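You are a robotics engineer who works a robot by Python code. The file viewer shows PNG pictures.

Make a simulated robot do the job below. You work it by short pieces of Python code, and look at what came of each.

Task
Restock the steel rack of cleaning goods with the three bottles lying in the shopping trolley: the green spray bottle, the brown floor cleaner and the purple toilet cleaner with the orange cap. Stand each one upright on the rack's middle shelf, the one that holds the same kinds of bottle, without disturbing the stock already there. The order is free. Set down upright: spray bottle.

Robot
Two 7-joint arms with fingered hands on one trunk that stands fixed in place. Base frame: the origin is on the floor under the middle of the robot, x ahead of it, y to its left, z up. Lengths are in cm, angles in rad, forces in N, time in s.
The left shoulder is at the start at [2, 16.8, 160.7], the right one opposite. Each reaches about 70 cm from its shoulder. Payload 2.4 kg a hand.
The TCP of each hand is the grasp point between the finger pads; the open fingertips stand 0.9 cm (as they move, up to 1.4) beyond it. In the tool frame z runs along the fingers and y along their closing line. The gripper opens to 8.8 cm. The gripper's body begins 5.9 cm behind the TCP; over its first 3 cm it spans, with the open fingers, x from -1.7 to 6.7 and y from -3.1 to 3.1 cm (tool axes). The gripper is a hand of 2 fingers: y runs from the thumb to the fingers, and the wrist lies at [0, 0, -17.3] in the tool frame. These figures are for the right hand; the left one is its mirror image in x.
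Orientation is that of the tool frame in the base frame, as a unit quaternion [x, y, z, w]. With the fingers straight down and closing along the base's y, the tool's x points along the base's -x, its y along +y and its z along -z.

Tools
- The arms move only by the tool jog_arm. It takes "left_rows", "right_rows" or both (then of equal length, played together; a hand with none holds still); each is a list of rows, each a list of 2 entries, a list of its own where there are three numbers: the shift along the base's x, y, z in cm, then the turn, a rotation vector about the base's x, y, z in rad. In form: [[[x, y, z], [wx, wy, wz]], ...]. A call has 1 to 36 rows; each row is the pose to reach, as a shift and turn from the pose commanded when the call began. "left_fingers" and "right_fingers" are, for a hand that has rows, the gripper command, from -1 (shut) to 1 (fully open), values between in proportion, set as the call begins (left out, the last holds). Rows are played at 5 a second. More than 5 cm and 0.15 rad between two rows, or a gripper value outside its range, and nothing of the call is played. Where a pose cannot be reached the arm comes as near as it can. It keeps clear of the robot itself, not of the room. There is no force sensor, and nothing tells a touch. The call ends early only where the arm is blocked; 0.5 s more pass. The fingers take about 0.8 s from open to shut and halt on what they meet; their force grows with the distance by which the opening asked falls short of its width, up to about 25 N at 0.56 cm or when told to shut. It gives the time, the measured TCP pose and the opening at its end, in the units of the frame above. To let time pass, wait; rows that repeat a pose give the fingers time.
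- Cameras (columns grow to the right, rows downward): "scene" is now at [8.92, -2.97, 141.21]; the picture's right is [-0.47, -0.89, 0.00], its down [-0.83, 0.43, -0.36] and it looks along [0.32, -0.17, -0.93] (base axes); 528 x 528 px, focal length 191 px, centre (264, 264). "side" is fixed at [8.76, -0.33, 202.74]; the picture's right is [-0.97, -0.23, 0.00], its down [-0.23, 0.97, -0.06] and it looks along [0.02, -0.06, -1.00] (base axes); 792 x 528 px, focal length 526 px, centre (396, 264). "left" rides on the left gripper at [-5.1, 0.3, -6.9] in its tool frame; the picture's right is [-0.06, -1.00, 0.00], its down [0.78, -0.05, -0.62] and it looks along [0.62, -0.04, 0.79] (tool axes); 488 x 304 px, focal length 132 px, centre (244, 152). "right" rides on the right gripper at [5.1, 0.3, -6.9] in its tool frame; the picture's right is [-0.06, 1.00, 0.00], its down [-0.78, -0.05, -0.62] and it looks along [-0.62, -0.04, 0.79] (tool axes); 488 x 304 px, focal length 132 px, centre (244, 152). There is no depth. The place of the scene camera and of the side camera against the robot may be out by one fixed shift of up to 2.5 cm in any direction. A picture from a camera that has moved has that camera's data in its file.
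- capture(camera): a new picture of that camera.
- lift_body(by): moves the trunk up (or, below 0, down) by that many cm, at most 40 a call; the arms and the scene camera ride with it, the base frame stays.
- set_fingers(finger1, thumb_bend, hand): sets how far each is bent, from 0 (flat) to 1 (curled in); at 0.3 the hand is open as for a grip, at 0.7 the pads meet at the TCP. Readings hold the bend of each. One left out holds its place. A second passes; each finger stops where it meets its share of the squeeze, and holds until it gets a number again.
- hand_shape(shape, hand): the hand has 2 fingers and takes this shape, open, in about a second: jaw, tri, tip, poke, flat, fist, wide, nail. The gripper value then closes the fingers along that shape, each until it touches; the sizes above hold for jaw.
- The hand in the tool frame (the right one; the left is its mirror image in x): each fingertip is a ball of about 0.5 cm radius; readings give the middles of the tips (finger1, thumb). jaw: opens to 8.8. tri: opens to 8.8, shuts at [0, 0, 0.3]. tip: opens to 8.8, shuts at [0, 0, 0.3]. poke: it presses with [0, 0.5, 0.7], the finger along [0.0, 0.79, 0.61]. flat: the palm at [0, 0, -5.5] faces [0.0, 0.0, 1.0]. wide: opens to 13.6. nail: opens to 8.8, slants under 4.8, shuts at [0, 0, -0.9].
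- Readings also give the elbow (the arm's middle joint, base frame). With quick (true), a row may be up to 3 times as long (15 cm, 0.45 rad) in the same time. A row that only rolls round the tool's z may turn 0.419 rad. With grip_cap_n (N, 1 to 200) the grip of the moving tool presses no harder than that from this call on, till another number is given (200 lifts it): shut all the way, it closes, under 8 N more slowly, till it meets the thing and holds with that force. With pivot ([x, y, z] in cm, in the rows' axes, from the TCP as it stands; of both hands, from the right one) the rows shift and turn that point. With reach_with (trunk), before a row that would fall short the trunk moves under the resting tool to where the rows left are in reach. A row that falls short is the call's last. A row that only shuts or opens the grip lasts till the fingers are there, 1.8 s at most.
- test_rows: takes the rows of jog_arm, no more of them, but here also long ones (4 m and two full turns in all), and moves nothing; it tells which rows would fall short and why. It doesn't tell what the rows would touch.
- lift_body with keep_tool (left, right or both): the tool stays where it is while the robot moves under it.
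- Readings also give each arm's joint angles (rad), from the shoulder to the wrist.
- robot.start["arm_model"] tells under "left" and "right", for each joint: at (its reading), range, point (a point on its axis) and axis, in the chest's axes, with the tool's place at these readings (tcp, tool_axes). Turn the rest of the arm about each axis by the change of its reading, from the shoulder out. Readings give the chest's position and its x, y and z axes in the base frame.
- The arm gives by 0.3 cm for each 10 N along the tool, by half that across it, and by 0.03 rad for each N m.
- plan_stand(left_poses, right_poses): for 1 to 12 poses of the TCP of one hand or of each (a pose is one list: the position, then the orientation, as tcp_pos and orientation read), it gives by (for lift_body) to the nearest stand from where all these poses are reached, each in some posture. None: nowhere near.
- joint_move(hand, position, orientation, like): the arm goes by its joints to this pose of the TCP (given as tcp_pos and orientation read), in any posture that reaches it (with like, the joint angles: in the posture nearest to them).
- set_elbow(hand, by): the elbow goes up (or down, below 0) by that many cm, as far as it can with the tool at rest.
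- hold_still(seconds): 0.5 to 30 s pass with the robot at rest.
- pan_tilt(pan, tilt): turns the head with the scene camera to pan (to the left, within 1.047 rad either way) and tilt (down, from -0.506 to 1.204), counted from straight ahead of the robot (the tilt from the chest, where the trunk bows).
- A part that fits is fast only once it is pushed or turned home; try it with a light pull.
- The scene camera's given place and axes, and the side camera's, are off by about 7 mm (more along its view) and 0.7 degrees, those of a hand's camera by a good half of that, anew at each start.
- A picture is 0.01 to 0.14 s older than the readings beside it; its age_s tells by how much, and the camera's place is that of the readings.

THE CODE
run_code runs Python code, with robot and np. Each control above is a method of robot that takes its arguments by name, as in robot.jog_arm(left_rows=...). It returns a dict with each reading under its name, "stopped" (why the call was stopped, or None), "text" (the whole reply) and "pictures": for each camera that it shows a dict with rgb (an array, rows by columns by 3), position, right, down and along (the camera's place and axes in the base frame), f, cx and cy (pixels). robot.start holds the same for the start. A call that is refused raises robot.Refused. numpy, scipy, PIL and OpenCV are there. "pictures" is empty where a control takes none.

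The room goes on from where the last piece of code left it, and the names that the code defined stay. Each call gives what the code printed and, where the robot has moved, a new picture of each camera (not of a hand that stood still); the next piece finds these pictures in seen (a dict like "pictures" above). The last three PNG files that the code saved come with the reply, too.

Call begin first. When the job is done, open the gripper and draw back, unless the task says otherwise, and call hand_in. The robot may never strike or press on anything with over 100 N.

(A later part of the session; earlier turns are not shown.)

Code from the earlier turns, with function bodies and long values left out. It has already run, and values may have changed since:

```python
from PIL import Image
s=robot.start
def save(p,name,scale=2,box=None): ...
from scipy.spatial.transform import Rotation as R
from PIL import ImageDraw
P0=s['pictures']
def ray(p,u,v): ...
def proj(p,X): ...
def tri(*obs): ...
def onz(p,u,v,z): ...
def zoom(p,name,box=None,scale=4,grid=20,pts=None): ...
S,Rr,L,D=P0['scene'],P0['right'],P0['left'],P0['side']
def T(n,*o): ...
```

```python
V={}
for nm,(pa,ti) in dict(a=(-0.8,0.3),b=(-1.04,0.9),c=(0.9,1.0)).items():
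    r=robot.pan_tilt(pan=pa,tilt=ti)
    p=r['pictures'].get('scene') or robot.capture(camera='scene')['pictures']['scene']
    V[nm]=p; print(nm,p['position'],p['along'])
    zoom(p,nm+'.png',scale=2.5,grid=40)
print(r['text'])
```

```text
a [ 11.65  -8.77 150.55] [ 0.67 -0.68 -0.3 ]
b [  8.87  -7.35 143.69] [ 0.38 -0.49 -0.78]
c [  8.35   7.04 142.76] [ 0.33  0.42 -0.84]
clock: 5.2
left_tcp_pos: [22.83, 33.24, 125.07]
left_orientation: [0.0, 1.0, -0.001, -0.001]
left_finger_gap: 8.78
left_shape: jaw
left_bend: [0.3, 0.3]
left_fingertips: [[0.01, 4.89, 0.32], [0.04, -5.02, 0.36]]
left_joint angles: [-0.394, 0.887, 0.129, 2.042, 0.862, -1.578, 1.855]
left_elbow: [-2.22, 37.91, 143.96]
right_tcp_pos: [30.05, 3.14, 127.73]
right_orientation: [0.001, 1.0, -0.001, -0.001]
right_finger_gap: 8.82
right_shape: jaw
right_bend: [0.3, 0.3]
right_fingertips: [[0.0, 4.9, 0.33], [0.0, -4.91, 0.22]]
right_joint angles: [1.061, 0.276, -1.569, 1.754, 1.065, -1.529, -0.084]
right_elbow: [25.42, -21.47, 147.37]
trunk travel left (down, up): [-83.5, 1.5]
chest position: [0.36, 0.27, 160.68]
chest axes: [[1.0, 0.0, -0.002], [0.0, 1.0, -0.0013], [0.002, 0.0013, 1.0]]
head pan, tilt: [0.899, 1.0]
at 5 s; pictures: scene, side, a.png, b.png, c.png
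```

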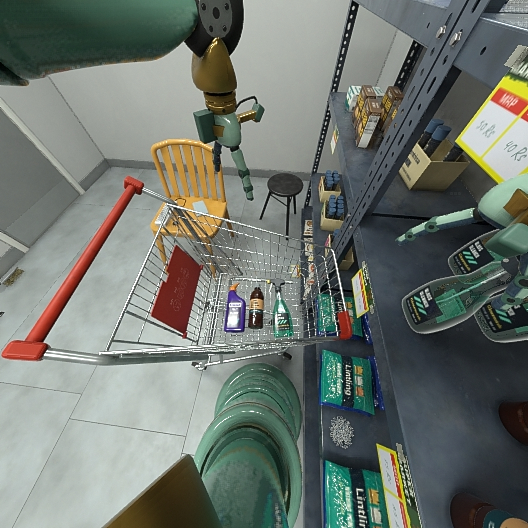

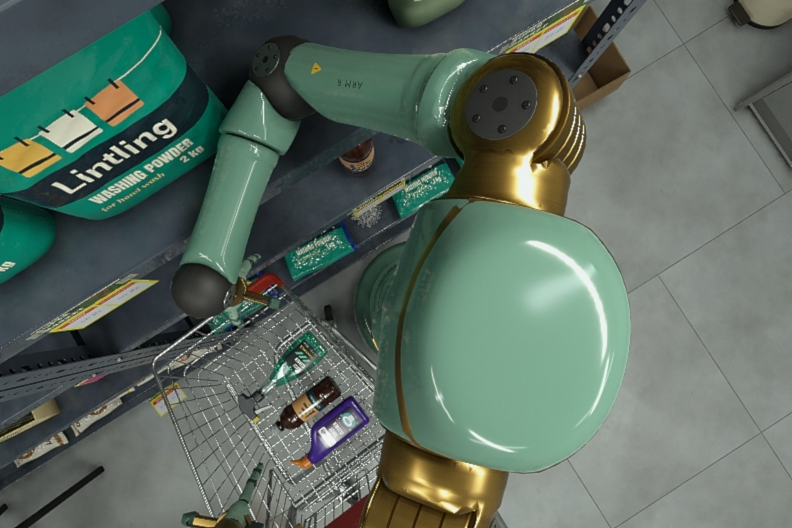

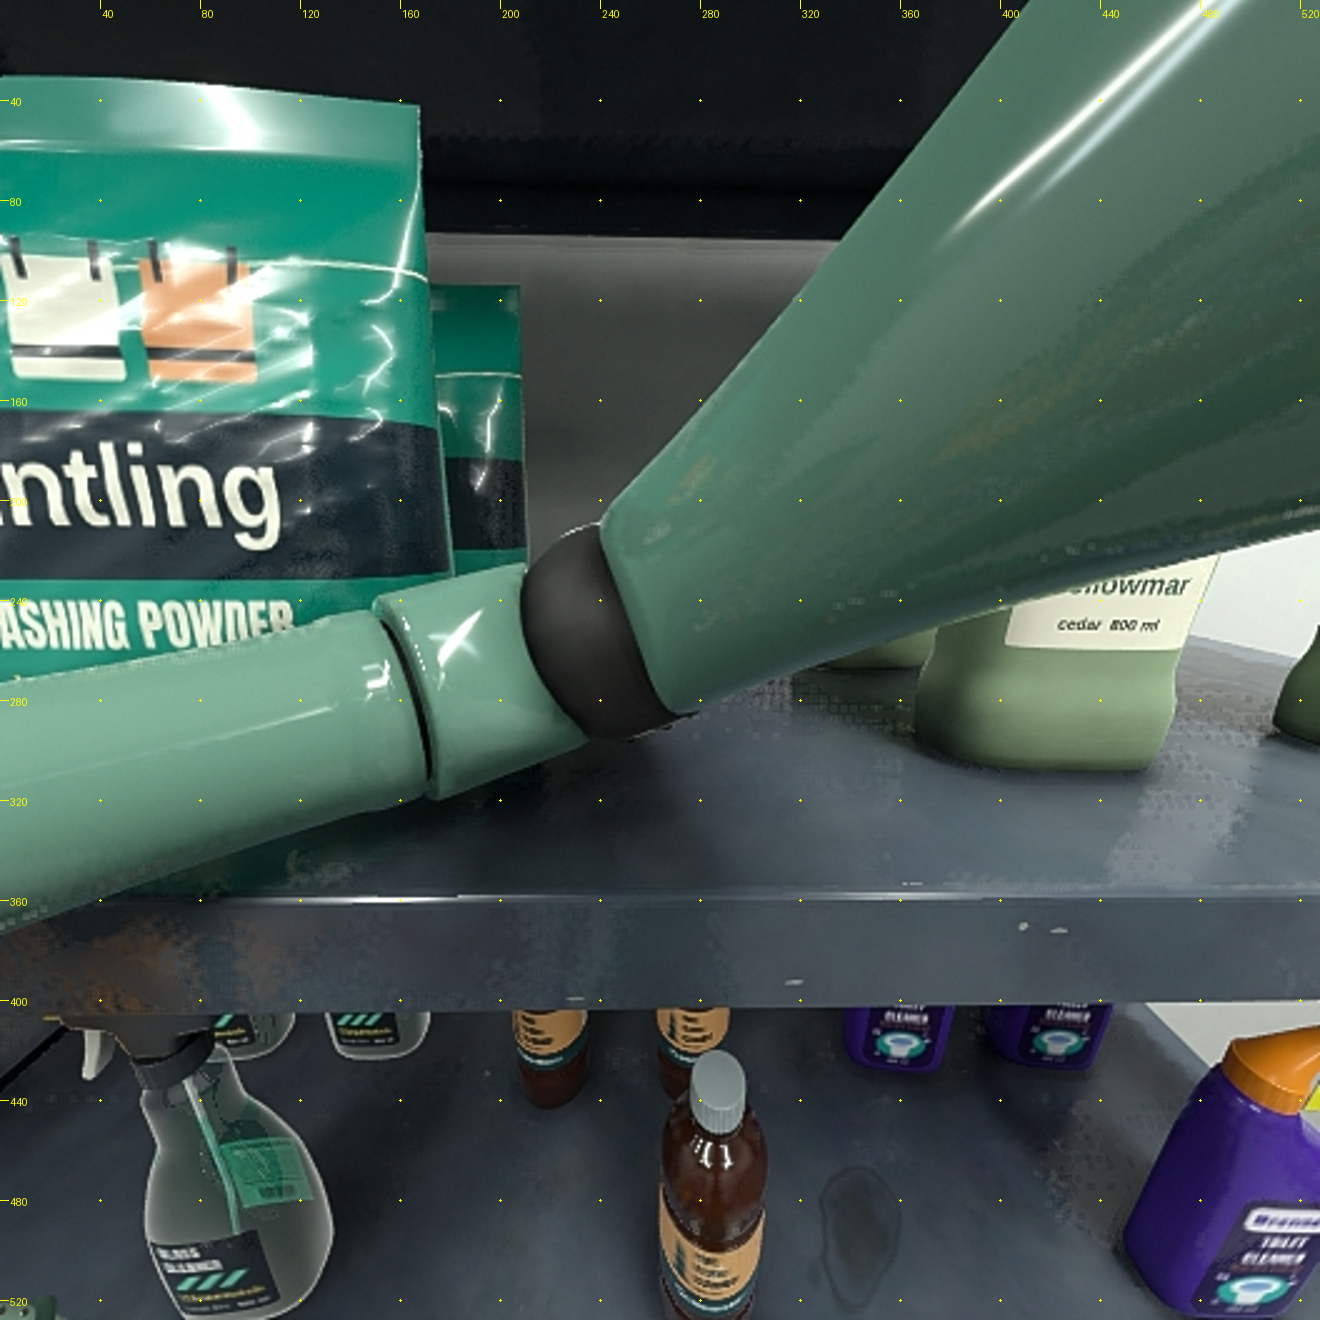

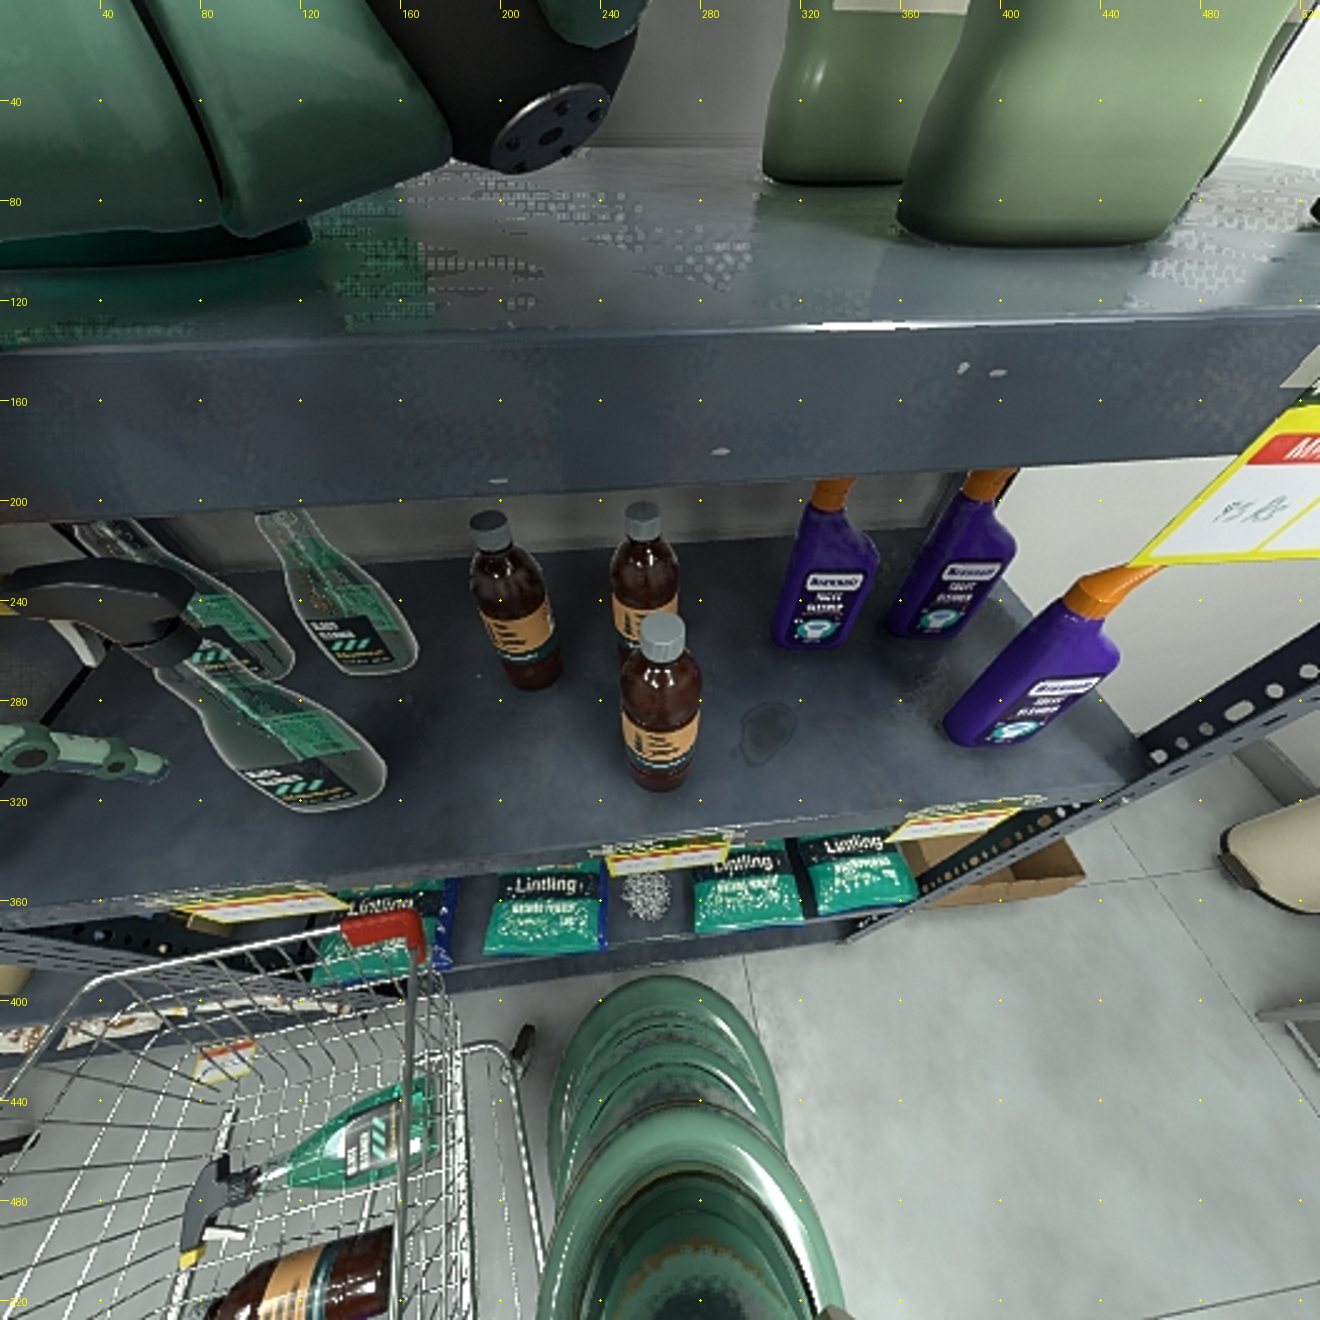

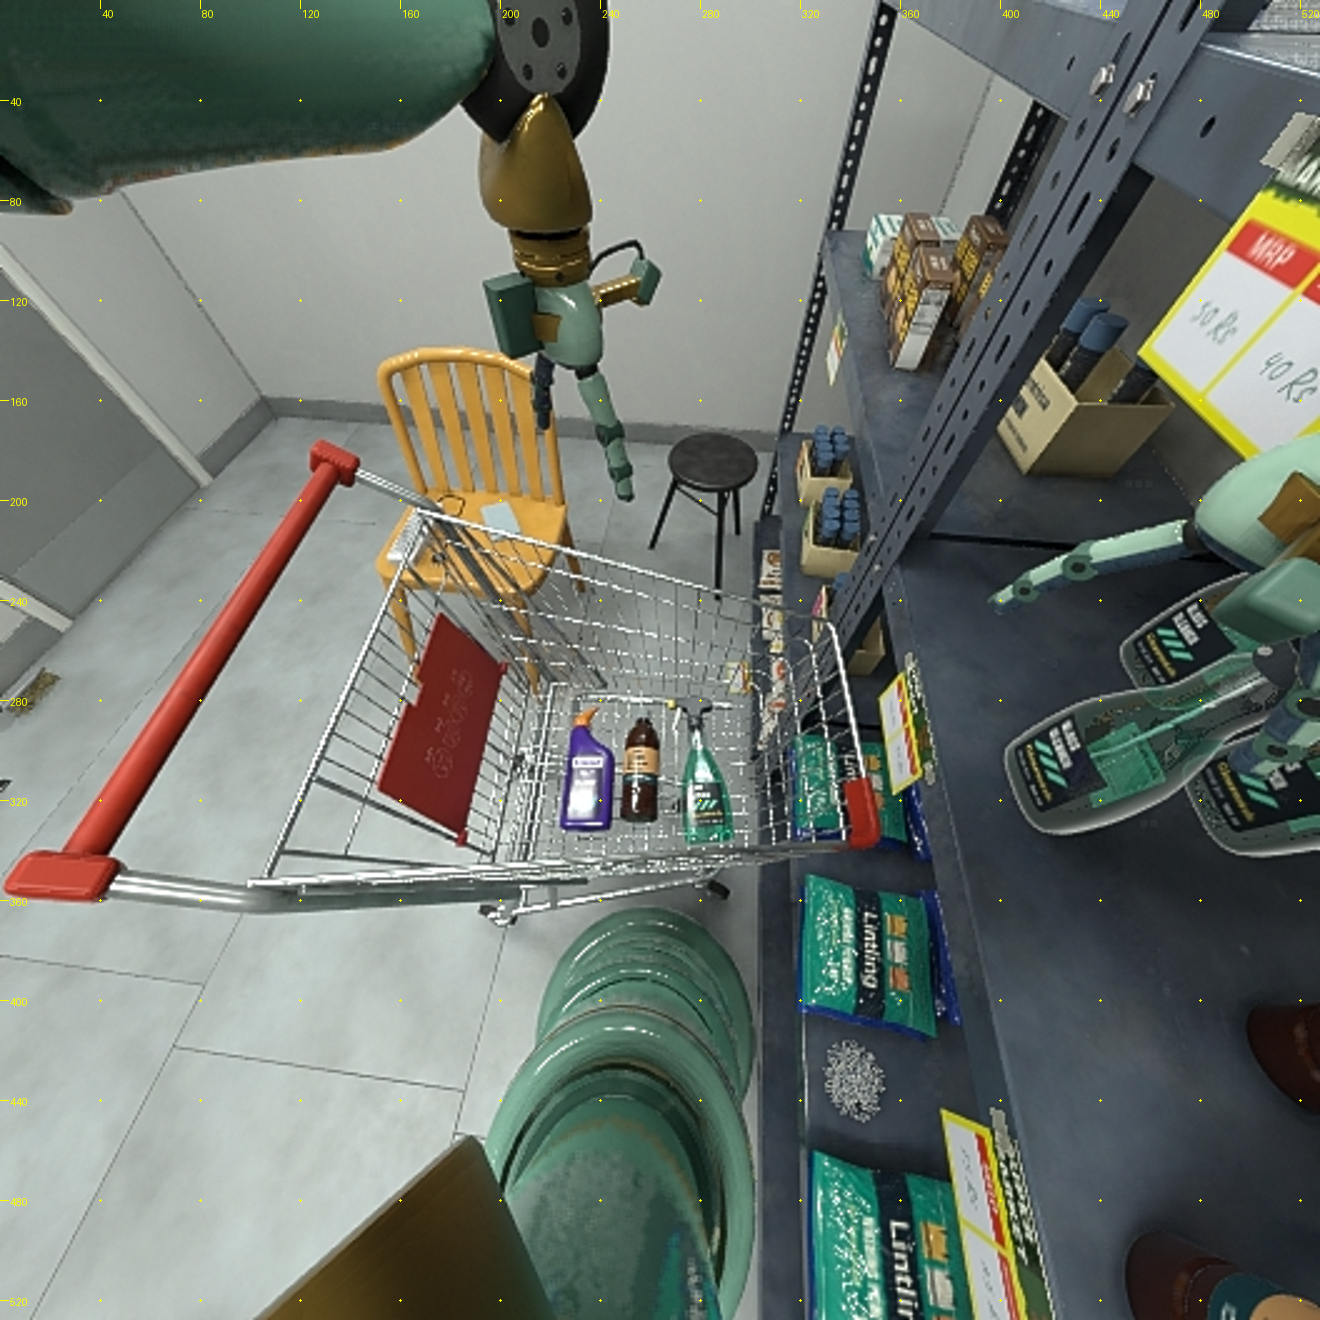

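```python
A,B,C=V['a'],V['b'],V['c']
def q(p,x,y,k=2.5): return (p,x/k,y/k)
def plane(p,a,b):
    o,d1=ray(p,*a);_,d2=ray(p,*b);n=np.cross(d1,d2);n/=np.linalg.norm(n);return n,n@o
from scipy.optimize import least_squares
def fitline(obs,x0=(0.78,26,100)):
    def f(x):
        th,n,z=x;u=np.array([np.cos(th),np.sin(th),0]);nn=np.array([np.sin(th),-np.cos(th),0]);X=nn*n+np.array([0,0,z]);r=[]
        for p,a,b in obs:
            o,d=ray(p,a,b);m=np.cross(d,u);m/=np.linalg.norm(m);r.append(m@(X-o))
        return r
    r=least_squares(f,x0);return r.x,r.fun
print('mid top edge',fitline([(S,264,258),(S,400,294),(S,110,210),(Rr,160,50),(Rr,295,160),(Rr,112,0),(L,449,138),(L,462,10),q(C,1057,1300),q(C,905,580),q(B,0,912),q(B,1100,788)]))
print('upper top edge',fitline([q(A,150,900),q(A,1300,890),q(B,0,350),q(B,1300,316),(D,130,279),(D,265,202),(D,570,5)],(0.78,26,138)))
print('upper low edge',fitline([q(A,300,1012),q(A,1300,1000),q(B,0,522),q(B,1200,457),(S,0,1),(S,264,46),(S,528,91)],(0.78,26,134)))
T('white spot',q(A,1060,930),q(B,997,373))
T('white spot2',q(A,794,982),q(B,721,451),q(S,1204,127))
T('white spot3',q(A,576,999),q(B,498,481),q(S,863,113))
T('brown front cap',q(A,718,1075),q(B,663,630),q(S,882,452))
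T('brown front base',q(B,660,790),q(S,790,637))
T('stain',q(A,860,1237),q(B,767,732),q(S,914,620))
T('handle L',q(C,335,462),(L,42,127))
T('handle R',q(C,62,875),(L,219,207))
T('rim back far',q(C,415,510),(L,88,91))
T('rim back near',q(C,270,880),(L,233,180))
T('red corner',q(C,872,842),(D,272,276),(Rr,238,91))
T('far corner',q(C,828,622),(D,153,362),(Rr,299,139))
T('seat top far',q(C,441,614),(L,157,106))
T('seat top near',q(C,377,790),(L,219,149))
```

```text
mid top edge (array([  0.78,  25.41, 100.89]), array([ 0.65, -0.11, -0.08, -1.15, -0.41,  0.12, -0.26, -0.28,  0.53,  0.61,  0.19,  0.17]))
upper top edge (array([  0.8 ,  25.51, 139.53]), array([-0.59, -0.19, -0.02,  0.51, -0.11,  0.6 , -0.1 ]))
upper low edge (array([  0.78,  26.67, 134.22]), array([ 0.1 , -0.09, -0.13,  0.08, -0.02,  0.02,  0.04]))
white spot [ 10.79 -26.83 137.5 ] [0.06 0.06]
white spot2 [ 16.68 -20.58 135.6 ] [0.15 0.05 0.21]
white spot3 [ 21.83 -15.36 135.05] [0.08 0.1  0.16]
brown front cap [ 22.88 -25.66 118.21] [0.22 0.15 0.29]
brown front base [ 18.83 -20.62 104.  ] [0.46 0.46]
stain [ 15.62 -34.4   99.31] [0.12 0.05 0.17]
handle L [  9.58  82.1  101.87] [0.6 0.6]
handle R [-24.18  40.42 102.97] [0.17 0.17]
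rim back far [15.72 76.29 93.  ] [0.48 0.48]
rim back near [-16.03  35.    94.94] [0.51 0.51]
red corner [38.25  0.79 78.4 ] [0.43 0.74 0.42]
far corner [59.56 27.06 81.12] [0.85 0.2  1.04]
seat top far [10.2  62.69 85.7 ] [0.06 0.06]
seat top near [-7.3  42.14 85.87] [0.03 0.03]
at 5 s; pictures: none, as the robot has not moved
```

```python
TH=np.pi/4
U=np.array([np.cos(TH),np.sin(TH),0]);N=np.array([np.sin(TH),-np.cos(TH),0]);Z=np.array([0,0,1.])
def W(u,n,z): return U*u+N*n+Z*z
def UN(X): X=np.array(X,float);return np.array([X@U,X@N,X[...,2]]).T
AM=s['arm_model']
def fk(side,qq,chest):
    m=AM[side];Rm=np.eye(3);t=np.zeros(3);pts=[];axs=[]
    for i in range(7):
        p=np.array(m['point'][i]);a=np.array(m['axis'][i]);a=a/np.linalg.norm(a)
        pts.append(Rm@p+t+chest);axs.append(Rm@a)
        Ri=R.from_rotvec(a*(qq[i]-m['at'][i])).as_matrix()
        t=t+Rm@(p-Ri@p);Rm=Rm@Ri
    tcp=Rm@np.array(m['tcp'])+t+chest
    return tcp,Rm@np.array(m['tool_axes']).T,np.array(pts),np.array(axs)
ch0=np.array(s['chest position'])
for sd in('left','right'):
    print(fk(sd,s[sd+'_joint angles'],ch0)[:2])
for nm,p,a,b in [('spray FL base l',B,280,802),('spray FL base r',B,375,797),('spray BR l',B,340,668),('spray BR r',B,412,668),('spray BL r',B,285,678),('brown BL',B,535,689),('brown FR',B,660,790),('purple BL l',B,775,645),('purple BL r',B,845,647),('purple BR l',B,892,637),('purple BR r',B,957,637),('purple FR l',B,948,742),('purple FR r',B,1020,742),('back edge',B,720,542),('right post',B,1145,740)]:
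    print(nm,UN(onz(p,a/2.5,b/2.5,100)))
print('left end',UN(onz(S,86,189,100)),UN(onz(Rr,297,179,100)))
print('tag',UN(T('',q(C,1139,353),(D,50,331))))
print('tag r',UN(onz(B,1130/2.5,565/2.5,129)))
```

```text
(array([ 22.72,  33.12, 125.26]), array([[-1., -0.,  0.],
       [-0.,  1.,  0.],
       [-0.,  0., -1.]]))
(array([ 29.93,   3.17, 127.97]), array([[-1., -0.,  0.],
       [-0.,  1.,  0.],
       [-0.,  0., -1.]]))
spray FL base l [ 34.53  32.9  100.  ]
spray FL base r [ 25.77  32.38 100.  ]
spray BR l [ 33.64  48.8  100.  ]
spray BR r [ 25.43  47.86 100.  ]
spray BL r [ 39.38  48.02 100.  ]
brown BL [ 11.26  43.28 100.  ]
brown FR [ -1.19  29.98 100.  ]
purple BL l [-16.97  46.49 100.  ]
purple BL r [-25.2   45.24 100.  ]
purple BR l [-31.44  46.12 100.  ]
purple BR r [-39.3   45.22 100.  ]
purple FR l [-31.22  31.73 100.  ]
purple FR r [-38.6   30.88 100.  ]
back edge [-14.2   66.47 100.  ]
right post [-51.59  29.62 100.  ]
left end [ 61.62  30.14 100.  ] [ 63.03  31.79 100.  ]
 [ 56.05  15.11 126.55] [0.85 0.85]
tag [ 50.32  28.95 126.55]
tag r [-22.78  26.13 129.  ]
at 5 s; pictures: none, as the robot has not moved
```

```python
def ik(side,pos,Rm,chest,q0,elbow=None,we=0.05):
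    rg=np.array(AM[side]['range']);lo,hi=rg[:,0]+0.02,rg[:,1]-0.02
    q0=np.clip(np.array(q0,float),lo+1e-4,hi-1e-4)
    def f(x):
        t,Rr_,pts,_=fk(side,x,chest)
        r=[t-pos,20*R.from_matrix(Rr_@Rm.T).as_rotvec(),0.02*(x-q0)]
        if elbow is not None: r.append(we*(pts[3]-elbow))
        return np.concatenate(r)
    r=least_squares(f,q0,bounds=(lo,hi),max_nfev=60)
    return r.x,np.linalg.norm(r.fun[:6])
def boxd(P,lo,hi):
    d=np.maximum(np.maximum(np.array(lo)-P,P-np.array(hi)),0);return np.linalg.norm(d,axis=-1)
BOX={'mid':([-53,25.4,95.5],[63,67,100.5]),'upper':([-53,25.4,134],[63,67,140]),'top':([-53,25.4,172],[63,67,182]),
 'postR':([-53,25,0],[-48,30,200]),'postL':([58,25,0],[68,30,200]),'next':([63,25,0],[160,67,200]),
 'powder':([8,33,140],[60,60,170]),'upR':([-50,33,140],[-9,60,165]),'tagL':([35,22,126.5],[51,27,136]),'tagR':([-38,22,127.5],[-22,27,136]),
 'tagsM':([-40,22.5,90],[50,26,99]),'low':([-53,25.4,0],[63,67,95]),
 'sprayF':([24.5,32,100],[37,38.5,129]),'sprayB':([24.5,46,100],[50,53,129]),'brownF':([-4.7,29.8,100],[2.3,36.8,121]),'brownB':([-4.7,43,100],[14.8,50,121]),
 'purF':([-40,30.5,100],[-30.5,36.5,126]),'purB':([-40,45,100],[-16.5,51,126])}
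RIM=np.array([[26.8,24.5,84],[61,23,83],[65,-42.8,93],[13.4,-36,95]])
FLO=np.array([[28,15,60],[55,14,60],[55,-22,57],[24,-20,57]])
def trolley_pts():
    out=[]
    for i in range(4):
        j=(i+1)%4
        for a in np.linspace(0,1,45):
            for b in np.linspace(0,1,24):
                out.append((RIM[i]*(1-a)+RIM[j]*a)*(1-b)+(FLO[i]*(1-a)+FLO[j]*a)*b)
    for a in np.linspace(0,1,40):
        out.append(np.array([64.8,-51,102])*(1-a)+np.array([11.5,-45.7,103])*a)
        out.append(RIM[3]*(1-a)+np.array([11.5,-45.7,103])*a)
    return np.array(out)
from scipy.spatial import cKDTree
TT=cKDTree(trolley_pts())
def spheres(side,qq,chest):
    t,Rm,pts,_=fk(side,qq,chest);P=[];r=[];nm=[]
    for a in np.linspace(0,1,8): P.append(pts[1]*(1-a)+pts[3]*a);r.append(6.5-2.3*a);nm.append('upper')
    for a in np.linspace(0,1,9): P.append(pts[3]*(1-a)+pts[5]*a);r.append(4.2-0.8*a);nm.append('fore')
    sg=1 if side=='right' else -1
    for l,rr in [([0,0,-14],3),([0,0,-11],3),([0,0,-8],3.2),([sg*5.3,0,-7.5],1.8),([sg*3,0,-8],1.5),([-sg*2,0,-8],2.5)]+[([0,y*yy,z],0.9) for y in(-1,1) for yy,z in((3.3,-5),(4.5,-2.5),(5,0.2))]:
        P.append(t+Rm@np.array(l));r.append(rr);nm.append('hand')
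    return np.array(P),np.array(r),nm
def clear(side,qq,chest,skip=()):
    P,r,nm=spheres(side,qq,chest);Q=UN(P);best=(99,'','')
    for k,(lo,hi) in BOX.items():
        if k in skip: continue
        d=boxd(Q,lo,hi)-r;i=d.argmin()
        if d[i]<best[0]:best=(round(d[i],1),k,nm[i])
    if 'trolley' not in skip:
        d=TT.query(Q)[0]-r;i=d.argmin()
        if d[i]<best[0]:best=(round(d[i],1),'trolley',nm[i])
    return best
def selfclear(side,qq,chest):
    P,r,nm=spheres(side,qq,chest);P=P[3:];r=r[3:]
    col=np.where(P[:,2]<chest[2]+10,np.hypot(P[:,0],P[:,1])-8-r,99)
    hd=np.linalg.norm(P-(chest+np.array([2,0,-6.5])),axis=1)-15-r
    return round(col.min(),1),round(hd.min(),1)
qr=np.array(r['right_joint angles']);ql=np.array(r['left_joint angles'])
print(clear('right',qr,ch0),selfclear('right',qr,ch0),clear('left',ql,ch0),selfclear('left',ql,ch0))
for qq in ([0,0.1,0,0.3,0,0,0],[0,0.1,0,1.0,0,0,0],[-0.3,0.1,-0.5,1.0,1,-0.5,0]):
    t,Rm,pts,_=fk('right',qq,ch0);print(qq,UN(t),UN(pts[3]),UN(pts[5]),Rm[:,2],clear('right',qq,ch0))
print(robot.test_rows(right_rows=[[list(W(10,-8,0)),[0,0,0]]])['text'])
```

```text
(np.float64(-1.0), 'powder', 'fore') (np.float64(8.8), np.float64(0.8)) (np.float64(23.8), 'tagL', 'hand') (np.float64(12.4), np.float64(5.2))
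[0, 0.1, 0, 0.3, 0, 0, 0] [-6.13 27.02 92.83] [-10.3   17.12 133.8 ] [ -8.63  22.23 109.27] [ 0.3  -0.09 -0.95] (np.float64(-2.6), 'mid', 'hand')
[0, 0.1, 0, 1.0, 0, 0, 0] [ 12.09  43.   108.84] [-10.3   17.12 133.8 ] [  2.42  32.04 118.11] [ 0.84 -0.05 -0.54] (np.float64(-3.5), 'brownF', 'fore')
[-0.3, 0.1, -0.5, 1.0, 1, -0.5, 0] [ 6.42  7.07 99.08] [-15.34  10.23 134.15] [ -1.73  12.86 113.21] [ 0.1   0.57 -0.82] (np.float64(9.1), 'tagR', 'upper')
every row is in reach
right fingertips at the last pose, as now bent (base frame): [[31.4, 20.7, 127.5], [31.4, 10.9, 127.6]]
at 5 s; pictures: scene, side
```

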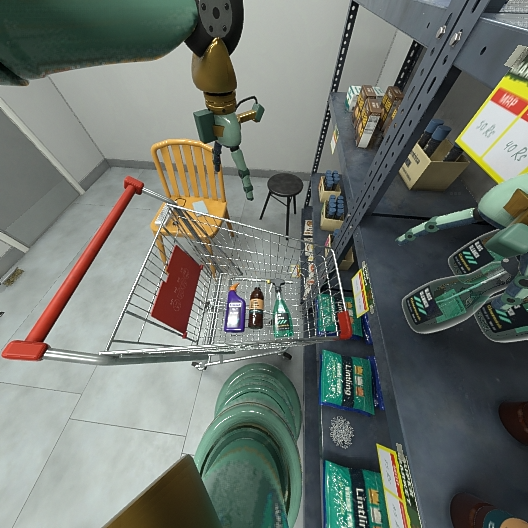

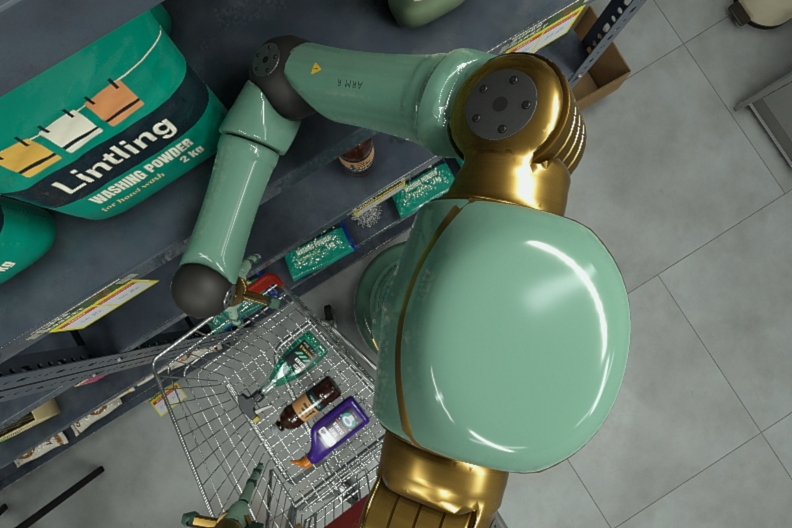

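```python
import time
BOX['powder']=([10,35,140],[60,60,170])
def cvec(side,qq,chest,skip=(),extra=None,marg=4.0,smarg=2.0):
    P,r,nm=spheres(side,qq,chest)
    if extra is not None:
        t,Rm,_,_=fk(side,qq,chest);P=np.vstack([P,t+extra[:,:3]@Rm.T]);r=np.concatenate([r,extra[:,3]])
    Q=UN(P);d=np.full(len(r),99.)
    for k,(lo,hi) in BOX.items():
        if k in skip: continue
        c=(np.array(lo)+hi)/2;h=(np.array(hi)-lo)/2;e=np.abs(Q-c)-h
        d=np.minimum(d,np.linalg.norm(np.maximum(e,0),axis=1)+np.minimum(e.max(1),0)-r)
    if 'trolley' not in skip: d=np.minimum(d,TT.query(Q)[0]-r)
    col=np.where(P[:,2]<chest[2]+10,np.hypot(P[:,0],P[:,1])-8-r,99)
    hd=np.linalg.norm(P-(chest+np.array([2,0,-6.5])),axis=1)-14-r
    sc=np.minimum(col,hd)[4:]
    return np.concatenate([np.maximum(marg-d,0),np.maximum(smarg-sc,0)])
def plan(side,qa,qb,chest,K=8,init=None,**kw):
    rg=np.array(AM[side]['range']);lo,hi=rg[:,0]+0.06,rg[:,1]-0.06
    X0=np.linspace(qa,qb,K+2)[1:-1] if init is None else init
    def f(x):
        Q=np.vstack([qa,x.reshape(K,7),qb]);r=[3*np.diff(Q,axis=0).ravel()]
        for i in range(K+1):
            r.append(cvec(side,(Q[i]+Q[i+1])/2,chest,**kw))
            if i>0: r.append(cvec(side,Q[i],chest,**kw))
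        return np.concatenate(r)
    res=least_squares(f,np.clip(X0,lo+1e-3,hi-1e-3).ravel(),bounds=(np.tile(lo,K),np.tile(hi,K)),max_nfev=25)
    return np.vstack([qa,res.x.reshape(K,7),qb])
def report(side,Q,chest):
    for qq in Q:
        t,Rm,pts,_=fk(side,qq,chest);c=clear(side,qq,chest)
        print(qq,'tcp',UN(t).round(0),'el',UN(pts[3]).round(0),'wr',UN(pts[5]).round(0),'z',UN(Rm[:,2]).round(1),float(c[0]),c[1:],[float(x) for x in selfclear(side,qq,chest)])
def Rhand(side,yaw,pitch=0):
    # yaw: 0 = fingers along +n, + toward +u ; pitch: down angle ; camera on top
    h=N*np.cos(yaw)+U*np.sin(yaw);z=h*np.cos(pitch)-Z*np.sin(pitch);up=Z*np.cos(pitch)+h*np.sin(pitch)
    x=up if side=='right' else -up
    return np.array([x,np.cross(z,x),z]).T
# right arm working postures
for dz in(-10,-18):
  ch=ch0+[0,0,dz]
  for pos,yaw in[((11.3,33.3,110),0),((11.3,24,111),0.3),((0,23,111),0.9),((-21,22,111),0),((-21,33.5,110),0)]:
    for q0 in([-0.3,0.2,-0.5,1.2,1.5,-0.5,0],[-0.3,0.2,0,1.2,-1.5,0.5,0]):
        qq,e=ik('right',W(*pos),Rhand('right',yaw),ch,q0,elbow=W(-18,0,120),we=0.01);print(dz,round(e,2),end=' ');report('right',[qq],ch)
```

```text
-10 0.0 [-0.18 -0.19 -0.25  1.19  1.09  1.18  0.54] tcp [ 11.  33. 110.] el [ -8.   8. 124.] wr [ 11.  16. 110.] z [ 0.  1. -0.] 3.1 ('brownF', 'hand') [-1.8, -5.2]
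-10 0.0 [-0.18 -0.2  -0.24  1.18 -2.06 -1.18 -2.6 ] tcp [ 11.  33. 110.] el [ -8.   8. 124.] wr [ 11.  16. 110.] z [ 0.  1. -0.] 3.1 ('brownF', 'hand') [-2.0, -5.3]
-10 0.0 [-0.45 -0.11 -0.46  1.39  0.95  1.11  0.58] tcp [ 11.  24. 111.] el [-14.   4. 126.] wr [  6.   7. 111.] z [ 0.3  1.  -0. ] 5.1 ('brownF', 'hand') [-5.5, -4.2]
-10 0.0 [-0.45 -0.13 -0.45  1.39 -2.21 -1.1  -2.55] tcp [ 11.  24. 111.] el [-14.   3. 126.] wr [  6.   7. 111.] z [ 0.3  1.  -0. ] 5.1 ('brownF', 'hand') [-5.6, -4.3]
-10 0.0 [-0.8  -0.25  0.33  1.62  2.47 -0.93 -1.06] tcp [  0.  23. 111.] el [-18.  -3. 130.] wr [-14.  12. 111.] z [0.8 0.6 0. ] 1.9 ('brownF', 'hand') [1.6, -4.0]
-10 0.0 [-0.81 -0.23  0.3   1.62 -0.63  0.92  2.06] tcp [  0.  23. 111.] el [-19.  -3. 130.] wr [-14.  12. 111.] z [0.8 0.6 0. ] 1.9 ('brownF', 'hand') [1.9, -3.8]
-10 0.0 [-0.93 -0.37  0.54  1.49  0.21  1.01  1.68] tcp [-21.  22. 111.] el [-18.  -6. 133.] wr [-21.   5. 111.] z [-0.  1.  0.] 8.5 ('purF', 'hand') [0.9, -4.7]
-10 0.0 [-0.95 -0.32  0.46  1.49 -2.84 -1.03 -1.52] tcp [-21.  22. 111.] el [-19.  -6. 134.] wr [-21.   5. 111.] z [-0.  1.  0.] 8.5 ('purF', 'hand') [1.5, -4.1]
-10 0.0 [-0.66 -0.25  0.73  1.48  0.09  0.73  1.76] tcp [-21.  34. 110.] el [-17.  -1. 128.] wr [-21.  16. 110.] z [-0.  1.  0.] 3.6 ('purF', 'hand') [1.7, -4.0]
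-10 0.0 [-0.71 -0.18  0.6   1.48 -2.84 -0.75 -1.52] tcp [-21.  34. 110.] el [-19.  -0. 129.] wr [-21.  16. 110.] z [-0.  1.  0.] 3.6 ('purF', 'hand') [2.5, -3.1]
-18 0.0 [-0.33 -0.22 -0.27  1.65  1.17  1.04  0.21] tcp [ 11.  33. 110.] el [-10.   4. 117.] wr [ 11.  16. 110.] z [ 0.  1. -0.] 3.1 ('brownF', 'hand') [-3.4, -5.4]
-18 0.0 [-0.33 -0.23 -0.26  1.65 -1.98 -1.03 -2.93] tcp [ 11.  33. 110.] el [-10.   4. 117.] wr [ 11.  16. 110.] z [ 0.  1. -0.] 3.1 ('brownF', 'hand') [-3.6, -5.5]
-18 0.0 [-0.61 -0.13 -0.49  1.82  1.01  0.95  0.3 ] tcp [ 11.  24. 111.] el [-16.   1. 119.] wr [  6.   7. 111.] z [ 0.3  1.  -0. ] 5.1 ('brownF', 'hand') [-6.3, -4.0]
-18 0.0 [-0.62 -0.14 -0.47  1.82 -2.15 -0.94 -2.83] tcp [ 11.  24. 111.] el [-16.   0. 120.] wr [  6.   7. 111.] z [0.3 1.  0. ] 5.1 ('brownF', 'hand') [-6.5, -4.2]
-18 0.0 [-1.01 -0.3   0.28  2.04  2.37 -0.77 -0.87] tcp [  0.  23. 111.] el [-20.  -6. 127.] wr [-14.  12. 111.] z [0.8 0.6 0. ] 1.9 ('brownF', 'hand') [1.7, -3.8]
-18 0.0 [-1.02 -0.27  0.25  2.04 -0.73  0.75  2.24] tcp [  0.  23. 111.] el [-21.  -6. 127.] wr [-14.  12. 111.] z [0.8 0.6 0. ] 1.9 ('brownF', 'hand') [2.1, -3.5]
-18 1.77 [-1.13 -0.38  0.44  1.82  0.33  0.92  1.6 ] tcp [-21.  23. 110.] el [-20.  -9. 130.] wr [-21.   6. 109.] z [0.  1.  0.1] 5.9 ('upper', 'upper') [1.3, -4.1]
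-18 1.76 [-1.13 -0.38  0.44  1.82 -2.81 -0.92 -1.54] tcp [-21.  23. 110.] el [-20.  -9. 130.] wr [-21.   6. 109.] z [0.  1.  0.1] 5.9 ('upper', 'upper') [1.3, -4.1]
-18 0.01 [-0.9  -0.26  0.61  1.91  0.39  0.51  1.55] tcp [-21.  33. 110.] el [-20.  -4. 124.] wr [-21.  16. 110.] z [-0.  1. -0.] 3.6 ('purF', 'hand') [2.2, -3.5]
-18 0.0 [-0.88 -0.29  0.65  1.91 -2.84 -0.5  -1.51] tcp [-21.  34. 110.] el [-19.  -4. 124.] wr [-21.  16. 110.] z [-0.  1.  0.] 3.6 ('purF', 'hand') [1.8, -3.8]
at 5 s; pictures: none, as the robot has not moved
```

```python
qpark=np.array([-0.55,0.1,-0.1,0.9,1.06,-0.2,0.5])
report('right',[qr,qpark],ch0)
Rdown=fk('right',qr,ch0)[1]
init=[]
qq=qr
for wr,el in[((28,13,143),(5,27,148)),((28,9,135),(6,23,145)),((24,9,125),(4,20,140)),((17,11,119),(-2,19,136)),((9,15,114),(-7,17,134)),((0,17,112),(-12,14,134)),((-7,17,112),(-17,10,135)),((-12,13,112),(-19,8,136))]:
    qq,e=ik('right',W(*wr)-Z*17.3,Rdown,ch0,qq,elbow=W(*el),we=0.05);init.append(qq)
t0=time.time()
QP=plan('right',qr,qpark,ch0,K=8,init=np.array(init),marg=4.0,smarg=1.0)
print(time.time()-t0);report('right',QP,ch0)
```

```text
[ 1.06  0.28 -1.57  1.75  1.06 -1.53 -0.08] tcp [ 23.  19. 128.] el [  3.  33. 148.] wr [ 23.  19. 145.] z [-0.  0. -1.] 1.8 ('powder', 'fore') [8.8, 0.8]
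[-0.55  0.1  -0.1   0.9   1.06 -0.2   0.5 ] tcp [-11.  11.  95.] el [-20.   7. 136.] wr [-16.  11. 112.] z [ 0.3  0.  -1. ] 6.1 ('tagsM', 'hand') [2.3, -1.3]
16.342867136001587
[ 1.06  0.28 -1.57  1.75  1.06 -1.53 -0.08] tcp [ 23.  19. 128.] el [  3.  33. 148.] wr [ 23.  19. 145.] z [-0.  0. -1.] 1.8 ('powder', 'fore') [8.8, 0.8]
[ 1.04 -0.08 -1.35  1.87  1.01 -1.38 -0.07] tcp [ 31.   1. 141.] el [ 10.  26. 148.] wr [ 24.   8. 156.] z [ 0.4 -0.4 -0.8] 3.6 ('upper', 'upper') [5.5, -2.7]
[ 1.01 -0.09 -1.07  1.9   0.95 -1.24 -0.05] tcp [ 35.   2. 152.] el [ 10.  26. 148.] wr [ 24.  11. 162.] z [ 0.6 -0.5 -0.6] 3.5 ('upper', 'upper') [5.4, -2.7]
[-0.52  0.07 -0.4   1.88  0.9  -1.1  -0.03] tcp [ 14.   4. 119.] el [-19.   6. 136.] wr [  4.  14. 129.] z [ 0.6 -0.6 -0.5] 8.9 ('upper', 'fore') [0.5, -2.0]
[-0.41  0.14 -0.38  1.63  0.86 -0.96 -0.01] tcp [ 12.   9. 112.] el [-18.   9. 135.] wr [  3.  17. 123.] z [ 0.6 -0.5 -0.7] 8.8 ('tagR', 'upper') [1.6, -1.4]
[-0.35  0.22 -0.36  1.43  0.82 -0.82  0.03] tcp [  8.  15. 105.] el [-19.  12. 135.] wr [ -0.  20. 120.] z [ 0.5 -0.3 -0.8] 6.1 ('brownF', 'fore') [2.8, -0.6]
[-0.41  0.26 -0.36  1.24  0.81 -0.7   0.08] tcp [ -1.  13. 100.] el [-20.  12. 135.] wr [ -6.  19. 116.] z [ 0.3 -0.3 -0.9] 4.0 ('tagsM', 'hand') [0.8, -0.1]
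[-0.45  0.25 -0.31  1.09  0.86 -0.55  0.19] tcp [-6. 13. 97.] el [-21.  11. 136.] wr [-11.  17. 114.] z [ 0.3 -0.2 -0.9] 4.0 ('tagsM', 'hand') [1.8, -0.2]
[-0.49  0.17 -0.21  0.99  0.95 -0.38  0.34] tcp [-7. 13. 96.] el [-20.   9. 136.] wr [-13.  14. 112.] z [ 0.3 -0.1 -0.9] 4.1 ('tagsM', 'hand') [1.3, -0.8]
[-0.55  0.1  -0.1   0.9   1.06 -0.2   0.5 ] tcp [-11.  11.  95.] el [-20.   7. 136.] wr [-16.  11. 112.] z [ 0.3  0.  -1. ] 6.1 ('tagsM', 'hand') [2.3, -1.3]
at 5 s; pictures: none, as the robot has not moved
```

```python
Qh=np.array([qr,
 [1.08,0.05,-1.5,1.55,1.06,-1.45,-0.05],
 [1.05,-0.25,-1.3,1.25,1.06,-1.3,0],
 [0.85,-0.3,-1.1,1.15,1.06,-1.1,0],
 [0.6,-0.27,-0.9,1.1,1.06,-0.9,0],
 [0.35,-0.12,-0.75,1.1,1.06,-0.7,0.1],
 [0.1,0.0,-0.6,1.1,1.06,-0.5,0.2],
 [-0.2,0.1,-0.45,1.1,1.06,-0.4,0.3],
 [-0.5,0.15,-0.25,1.1,1.06,-0.3,0.4],
 [-0.65,0.2,0,0.9,1.06,-0.2,0.5]])
def dense(Q,k=4): return np.array([Q[i]*(1-a)+Q[i+1]*a for i in range(len(Q)-1) for a in np.arange(k)/k]+[Q[-1]])
report('right',dense(Qh,2),ch0)
```

```text
[ 1.06  0.28 -1.57  1.75  1.06 -1.53 -0.08] tcp [ 23.  19. 128.] el [  3.  33. 148.] wr [ 23.  19. 145.] z [-0.  0. -1.] 1.8 ('powder', 'fore') [8.8, 0.8]
[ 1.07  0.16 -1.53  1.65  1.06 -1.49 -0.07] tcp [ 27.  17. 129.] el [  5.  31. 148.] wr [ 26.  17. 146.] z [ 0.1 -0.  -1. ] 1.7 ('powder', 'fore') [7.8, -0.2]
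[ 1.08  0.05 -1.5   1.55  1.06 -1.45 -0.05] tcp [ 31.  14. 130.] el [  8.  29. 148.] wr [ 28.  15. 148.] z [ 0.1 -0.1 -1. ] 2.0 ('powder', 'upper') [6.8, -1.3]
[ 1.06 -0.1  -1.4   1.4   1.06 -1.38 -0.03] tcp [ 35.  10. 133.] el [ 10.  26. 148.] wr [ 32.  13. 150.] z [ 0.2 -0.2 -1. ] 4.1 ('upper', 'upper') [5.3, -2.9]
[ 1.05 -0.25 -1.3   1.25  1.06 -1.3   0.  ] tcp [ 39.   5. 136.] el [ 12.  23. 149.] wr [ 34.  11. 152.] z [ 0.3 -0.3 -0.9] 4.9 ('upper', 'upper') [3.8, -4.5]
[ 0.95 -0.28 -1.2   1.2   1.06 -1.2   0.  ] tcp [ 41.   3. 136.] el [ 12.  21. 147.] wr [ 34.  11. 150.] z [ 0.4 -0.5 -0.8] 3.8 ('upper', 'upper') [3.2, -5.0]
[ 0.85 -0.3  -1.1   1.15  1.06 -1.1   0.  ] tcp [ 42.   2. 136.] el [ 11.  20. 145.] wr [ 35.  12. 148.] z [ 0.4 -0.6 -0.7] 3.3 ('upper', 'upper') [2.6, -5.6]
[ 0.72 -0.29 -1.    1.12  1.06 -1.    0.  ] tcp [ 43.   3. 134.] el [  9.  19. 143.] wr [ 34.  14. 145.] z [ 0.5 -0.6 -0.6] 2.8 ('upper', 'upper') [2.3, -5.7]
[ 0.6  -0.27 -0.9   1.1   1.06 -0.9   0.  ] tcp [ 43.   4. 132.] el [  7.  18. 141.] wr [ 32.  15. 141.] z [ 0.6 -0.6 -0.5] 3.4 ('upper', 'upper') [2.0, -5.9]
[ 0.47 -0.2  -0.82  1.1   1.06 -0.8   0.05] tcp [ 41.   8. 127.] el [  4.  18. 138.] wr [ 29.  18. 136.] z [ 0.7 -0.6 -0.5] 3.4 ('upper', 'upper') [2.2, -5.3]
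[ 0.35 -0.12 -0.75  1.1   1.06 -0.7   0.1 ] tcp [ 38.  11. 122.] el [  1.  17. 136.] wr [ 25.  19. 131.] z [ 0.7 -0.5 -0.5] 3.2 ('upper', 'fore') [2.5, -4.6]
[ 0.22 -0.06 -0.68  1.1   1.06 -0.6   0.15] tcp [ 34.  14. 117.] el [ -2.  17. 135.] wr [ 21.  20. 126.] z [ 0.8 -0.4 -0.5] 3.9 ('upper', 'fore') [2.7, -4.0]
[ 0.1   0.   -0.6   1.1   1.06 -0.5   0.2 ] tcp [ 29.  16. 112.] el [ -6.  16. 134.] wr [ 16.  20. 122.] z [ 0.8 -0.2 -0.6] 5.0 ('upper', 'fore') [3.1, -3.4]
[-0.05  0.05 -0.53  1.1   1.06 -0.45  0.25] tcp [ 22.  16. 107.] el [-10.  14. 134.] wr [ 10.  19. 118.] z [ 0.7 -0.2 -0.6] 6.8 ('upper', 'upper') [3.4, -2.8]
[-0.2   0.1  -0.45  1.1   1.06 -0.4   0.3 ] tcp [ 15.  16. 103.] el [-13.  12. 134.] wr [  3.  18. 116.] z [ 0.7 -0.1 -0.7] 3.0 ('tagsM', 'hand') [3.9, -2.1]
[-0.35  0.12 -0.35  1.1   1.06 -0.35  0.35] tcp [  7.  15. 100.] el [-17.  10. 134.] wr [ -3.  16. 114.] z [ 0.6 -0.1 -0.8] 2.1 ('tagsM', 'hand') [2.9, -1.6]
[-0.5   0.15 -0.25  1.1   1.06 -0.3   0.4 ] tcp [-2. 13. 98.] el [-20.   8. 136.] wr [-10.  14. 113.] z [ 0.5 -0.  -0.9] 3.6 ('tagsM', 'hand') [-0.4, -1.0]
[-0.57  0.17 -0.12  1.    1.06 -0.25  0.45] tcp [-12.  14.  96.] el [-22.   8. 137.] wr [-17.  13. 113.] z [ 0.3  0.  -1. ] 3.3 ('tagsM', 'hand') [4.4, -0.5]
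[-0.65  0.2   0.    0.9   1.06 -0.2   0.5 ] tcp [-22.  14.  96.] el [-24.   7. 138.] wr [-24.  12. 113.] z [ 0.1  0.1 -1. ] 3.9 ('tagsM', 'hand') [5.9, 0.0]
at 5 s; pictures: none, as the robot has not moved
```

```python
ST={'r':r}
def upd(r): ST['r']=r; return r
def chest(): return np.array(ST['r']['chest position'])
def qof(side): return np.array(ST['r'][side+'_joint angles'])
def pose(side):
    r=ST['r'];return np.array(r[side+'_tcp_pos']),R.from_quat(r[side+'_orientation']).as_matrix()
def stat(side):
    r=ST['r'];p,Rm=pose(side)
    print(side,'t',r['clock'],'stop',r['stopped'],'tcp',UN(p),'z',UN(Rm[:,2]),'x',UN(Rm[:,0]),'gap',r[side+'_finger_gap'],'q',qof(side),'el',UN(r[side+'_elbow']).round(1),'chest',chest()[2],clear(side,qof(side),chest()))
def jm(side,qq):
    t,Rm,_,_=fk(side,qq,chest())
    r=upd(robot.joint_move(hand=side,position=[float(x) for x in t],orientation=[float(x) for x in R.from_matrix(Rm).as_quat()],like=[float(x) for x in qq]))
    stat(side);e=np.abs(qof(side)-qq).max()
    if e>0.12 or r['stopped']: print('DEVIATION',e,r['text'][:400]);return False
    return True
for qq in Qh[1:3]:
    if not jm('right',qq): break
print(ST['r']['text'])
```

```text
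right t 6.9 stop None tcp [ 30.75  13.75 130.34] z [ 0.13 -0.08 -0.99] x [-0.67 -0.74 -0.03] gap 8.82 q [ 1.07  0.05 -1.49  1.57  1.05 -1.46 -0.04] el [  7.4  29.4 147.9] chest 160.66 (np.float64(2.1), 'powder', 'upper')
right t 8.0 stop None tcp [ 39.43   4.99 136.19] z [ 0.31 -0.33 -0.89] x [-0.57 -0.82  0.1 ] gap 8.82 q [ 1.06 -0.24 -1.31  1.28  1.07 -1.29  0.02] el [ 12.   22.8 148.7] chest 160.63 (np.float64(4.9), 'upper', 'upper')
clock: 8.0
left_tcp_pos: [22.87, 33.07, 125.03]
left_orientation: [-0.001, 1.0, -0.001, -0.001]
left_finger_gap: 8.78
left_shape: jaw
left_bend: [0.3, 0.3]
left_fingertips: [[0.01, 4.89, 0.32], [0.04, -5.02, 0.36]]
left_joint angles: [-0.391, 0.885, 0.124, 2.047, 0.857, -1.581, 1.862]
left_elbow: [-1.88, 37.75, 143.97]
right_tcp_pos: [31.41, 24.35, 136.19]
right_orientation: [0.099, 0.968, 0.229, -0.03]
right_finger_gap: 8.82
right_shape: jaw
right_bend: [0.3, 0.3]
right_fingertips: [[0.0, 4.9, 0.33], [0.05, -5.01, 0.27]]
right_joint angles: [1.059, -0.239, -1.312, 1.276, 1.068, -1.295, 0.021]
right_elbow: [24.65, -7.66, 148.66]
trunk travel left (down, up): [-83.5, 1.5]
chest position: [0.21, 0.32, 160.63]
chest axes: [[1.0, 0.0, -0.0019], [0.0, 1.0, -0.0021], [0.0019, 0.0021, 1.0]]
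head pan, tilt: [0.899, 1.0]
at 8 s; pictures: scene, right, side
```

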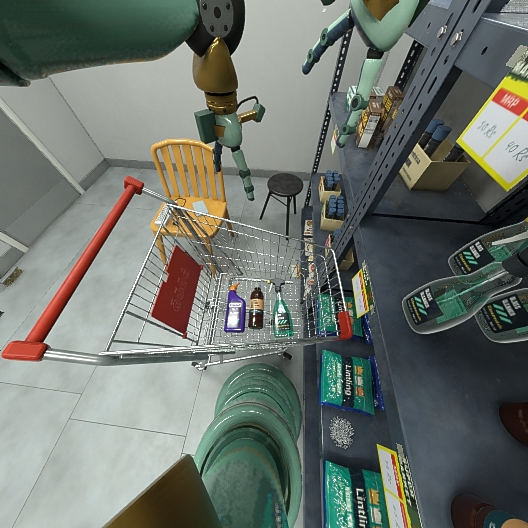

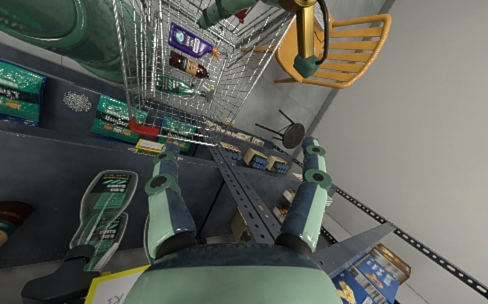

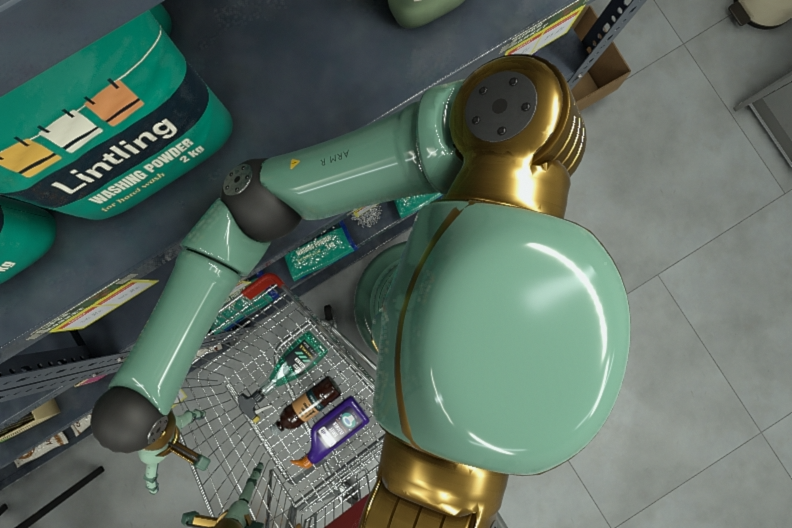

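```python
def rows_to(side,pos=None,Rm=None,step=3.0,astep=0.1,frm=None):
    p0,R0=pose(side) if frm is None else frm
    d=np.zeros(3) if pos is None else np.array(pos)-p0
    w=np.zeros(3) if Rm is None else R.from_matrix(Rm@R0.T).as_rotvec()
    n=int(max(1,np.ceil(np.linalg.norm(d)/step),np.ceil(np.linalg.norm(w)/astep)))
    return [[[float(x) for x in d*a],[float(x) for x in w*a]] for a in np.arange(1,n+1)/n]
def go(side,pos=None,Rm=None,step=3.0,astep=0.1,quiet=False,**kw):
    rows=rows_to(side,pos,Rm,step,astep);assert len(rows)<=36,len(rows)
    r=upd(robot.jog_arm(**{side+'_rows':rows},**kw))
    if not quiet or r['stopped']: stat(side)
    return r
go('left',pose('left')[0]+W(0,-10,0))
for qq in Qh[3:5]:
    if not jm('right',qq): break
```

```text
left t 9.8 stop None tcp [ 39.44 -17.35 125.06] z [-0.  0. -1.] x [-0.71 -0.71  0.  ] gap 8.78 q [-0.82  0.83  0.55  2.02  0.95 -1.45  1.57] el [ 19.9 -33.  147.3] chest 160.77 (np.float64(31.3), 'top', 'upper')
right t 10.8 stop None tcp [ 42.21   2.08 136.26] z [ 0.44 -0.57 -0.7 ] x [-0.42 -0.82  0.4 ] gap 8.82 q [ 0.88 -0.28 -1.15  1.18  1.09 -1.07  0.04] el [ 11.1  20.8 145.6] chest 160.65 (np.float64(3.2), 'upper', 'upper')
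right t 12.5 stop None tcp [ 42.62   4.22 131.98] z [ 0.6  -0.62 -0.5 ] x [-0.17 -0.72  0.68] gap 8.82 q [ 0.61 -0.24 -0.95  1.13  1.08 -0.88  0.04] el [  7.1  18.6 140.7] chest 160.66 (np.float64(2.8), 'upper', 'upper')
at 12 s; pictures: scene, right, left, side
```

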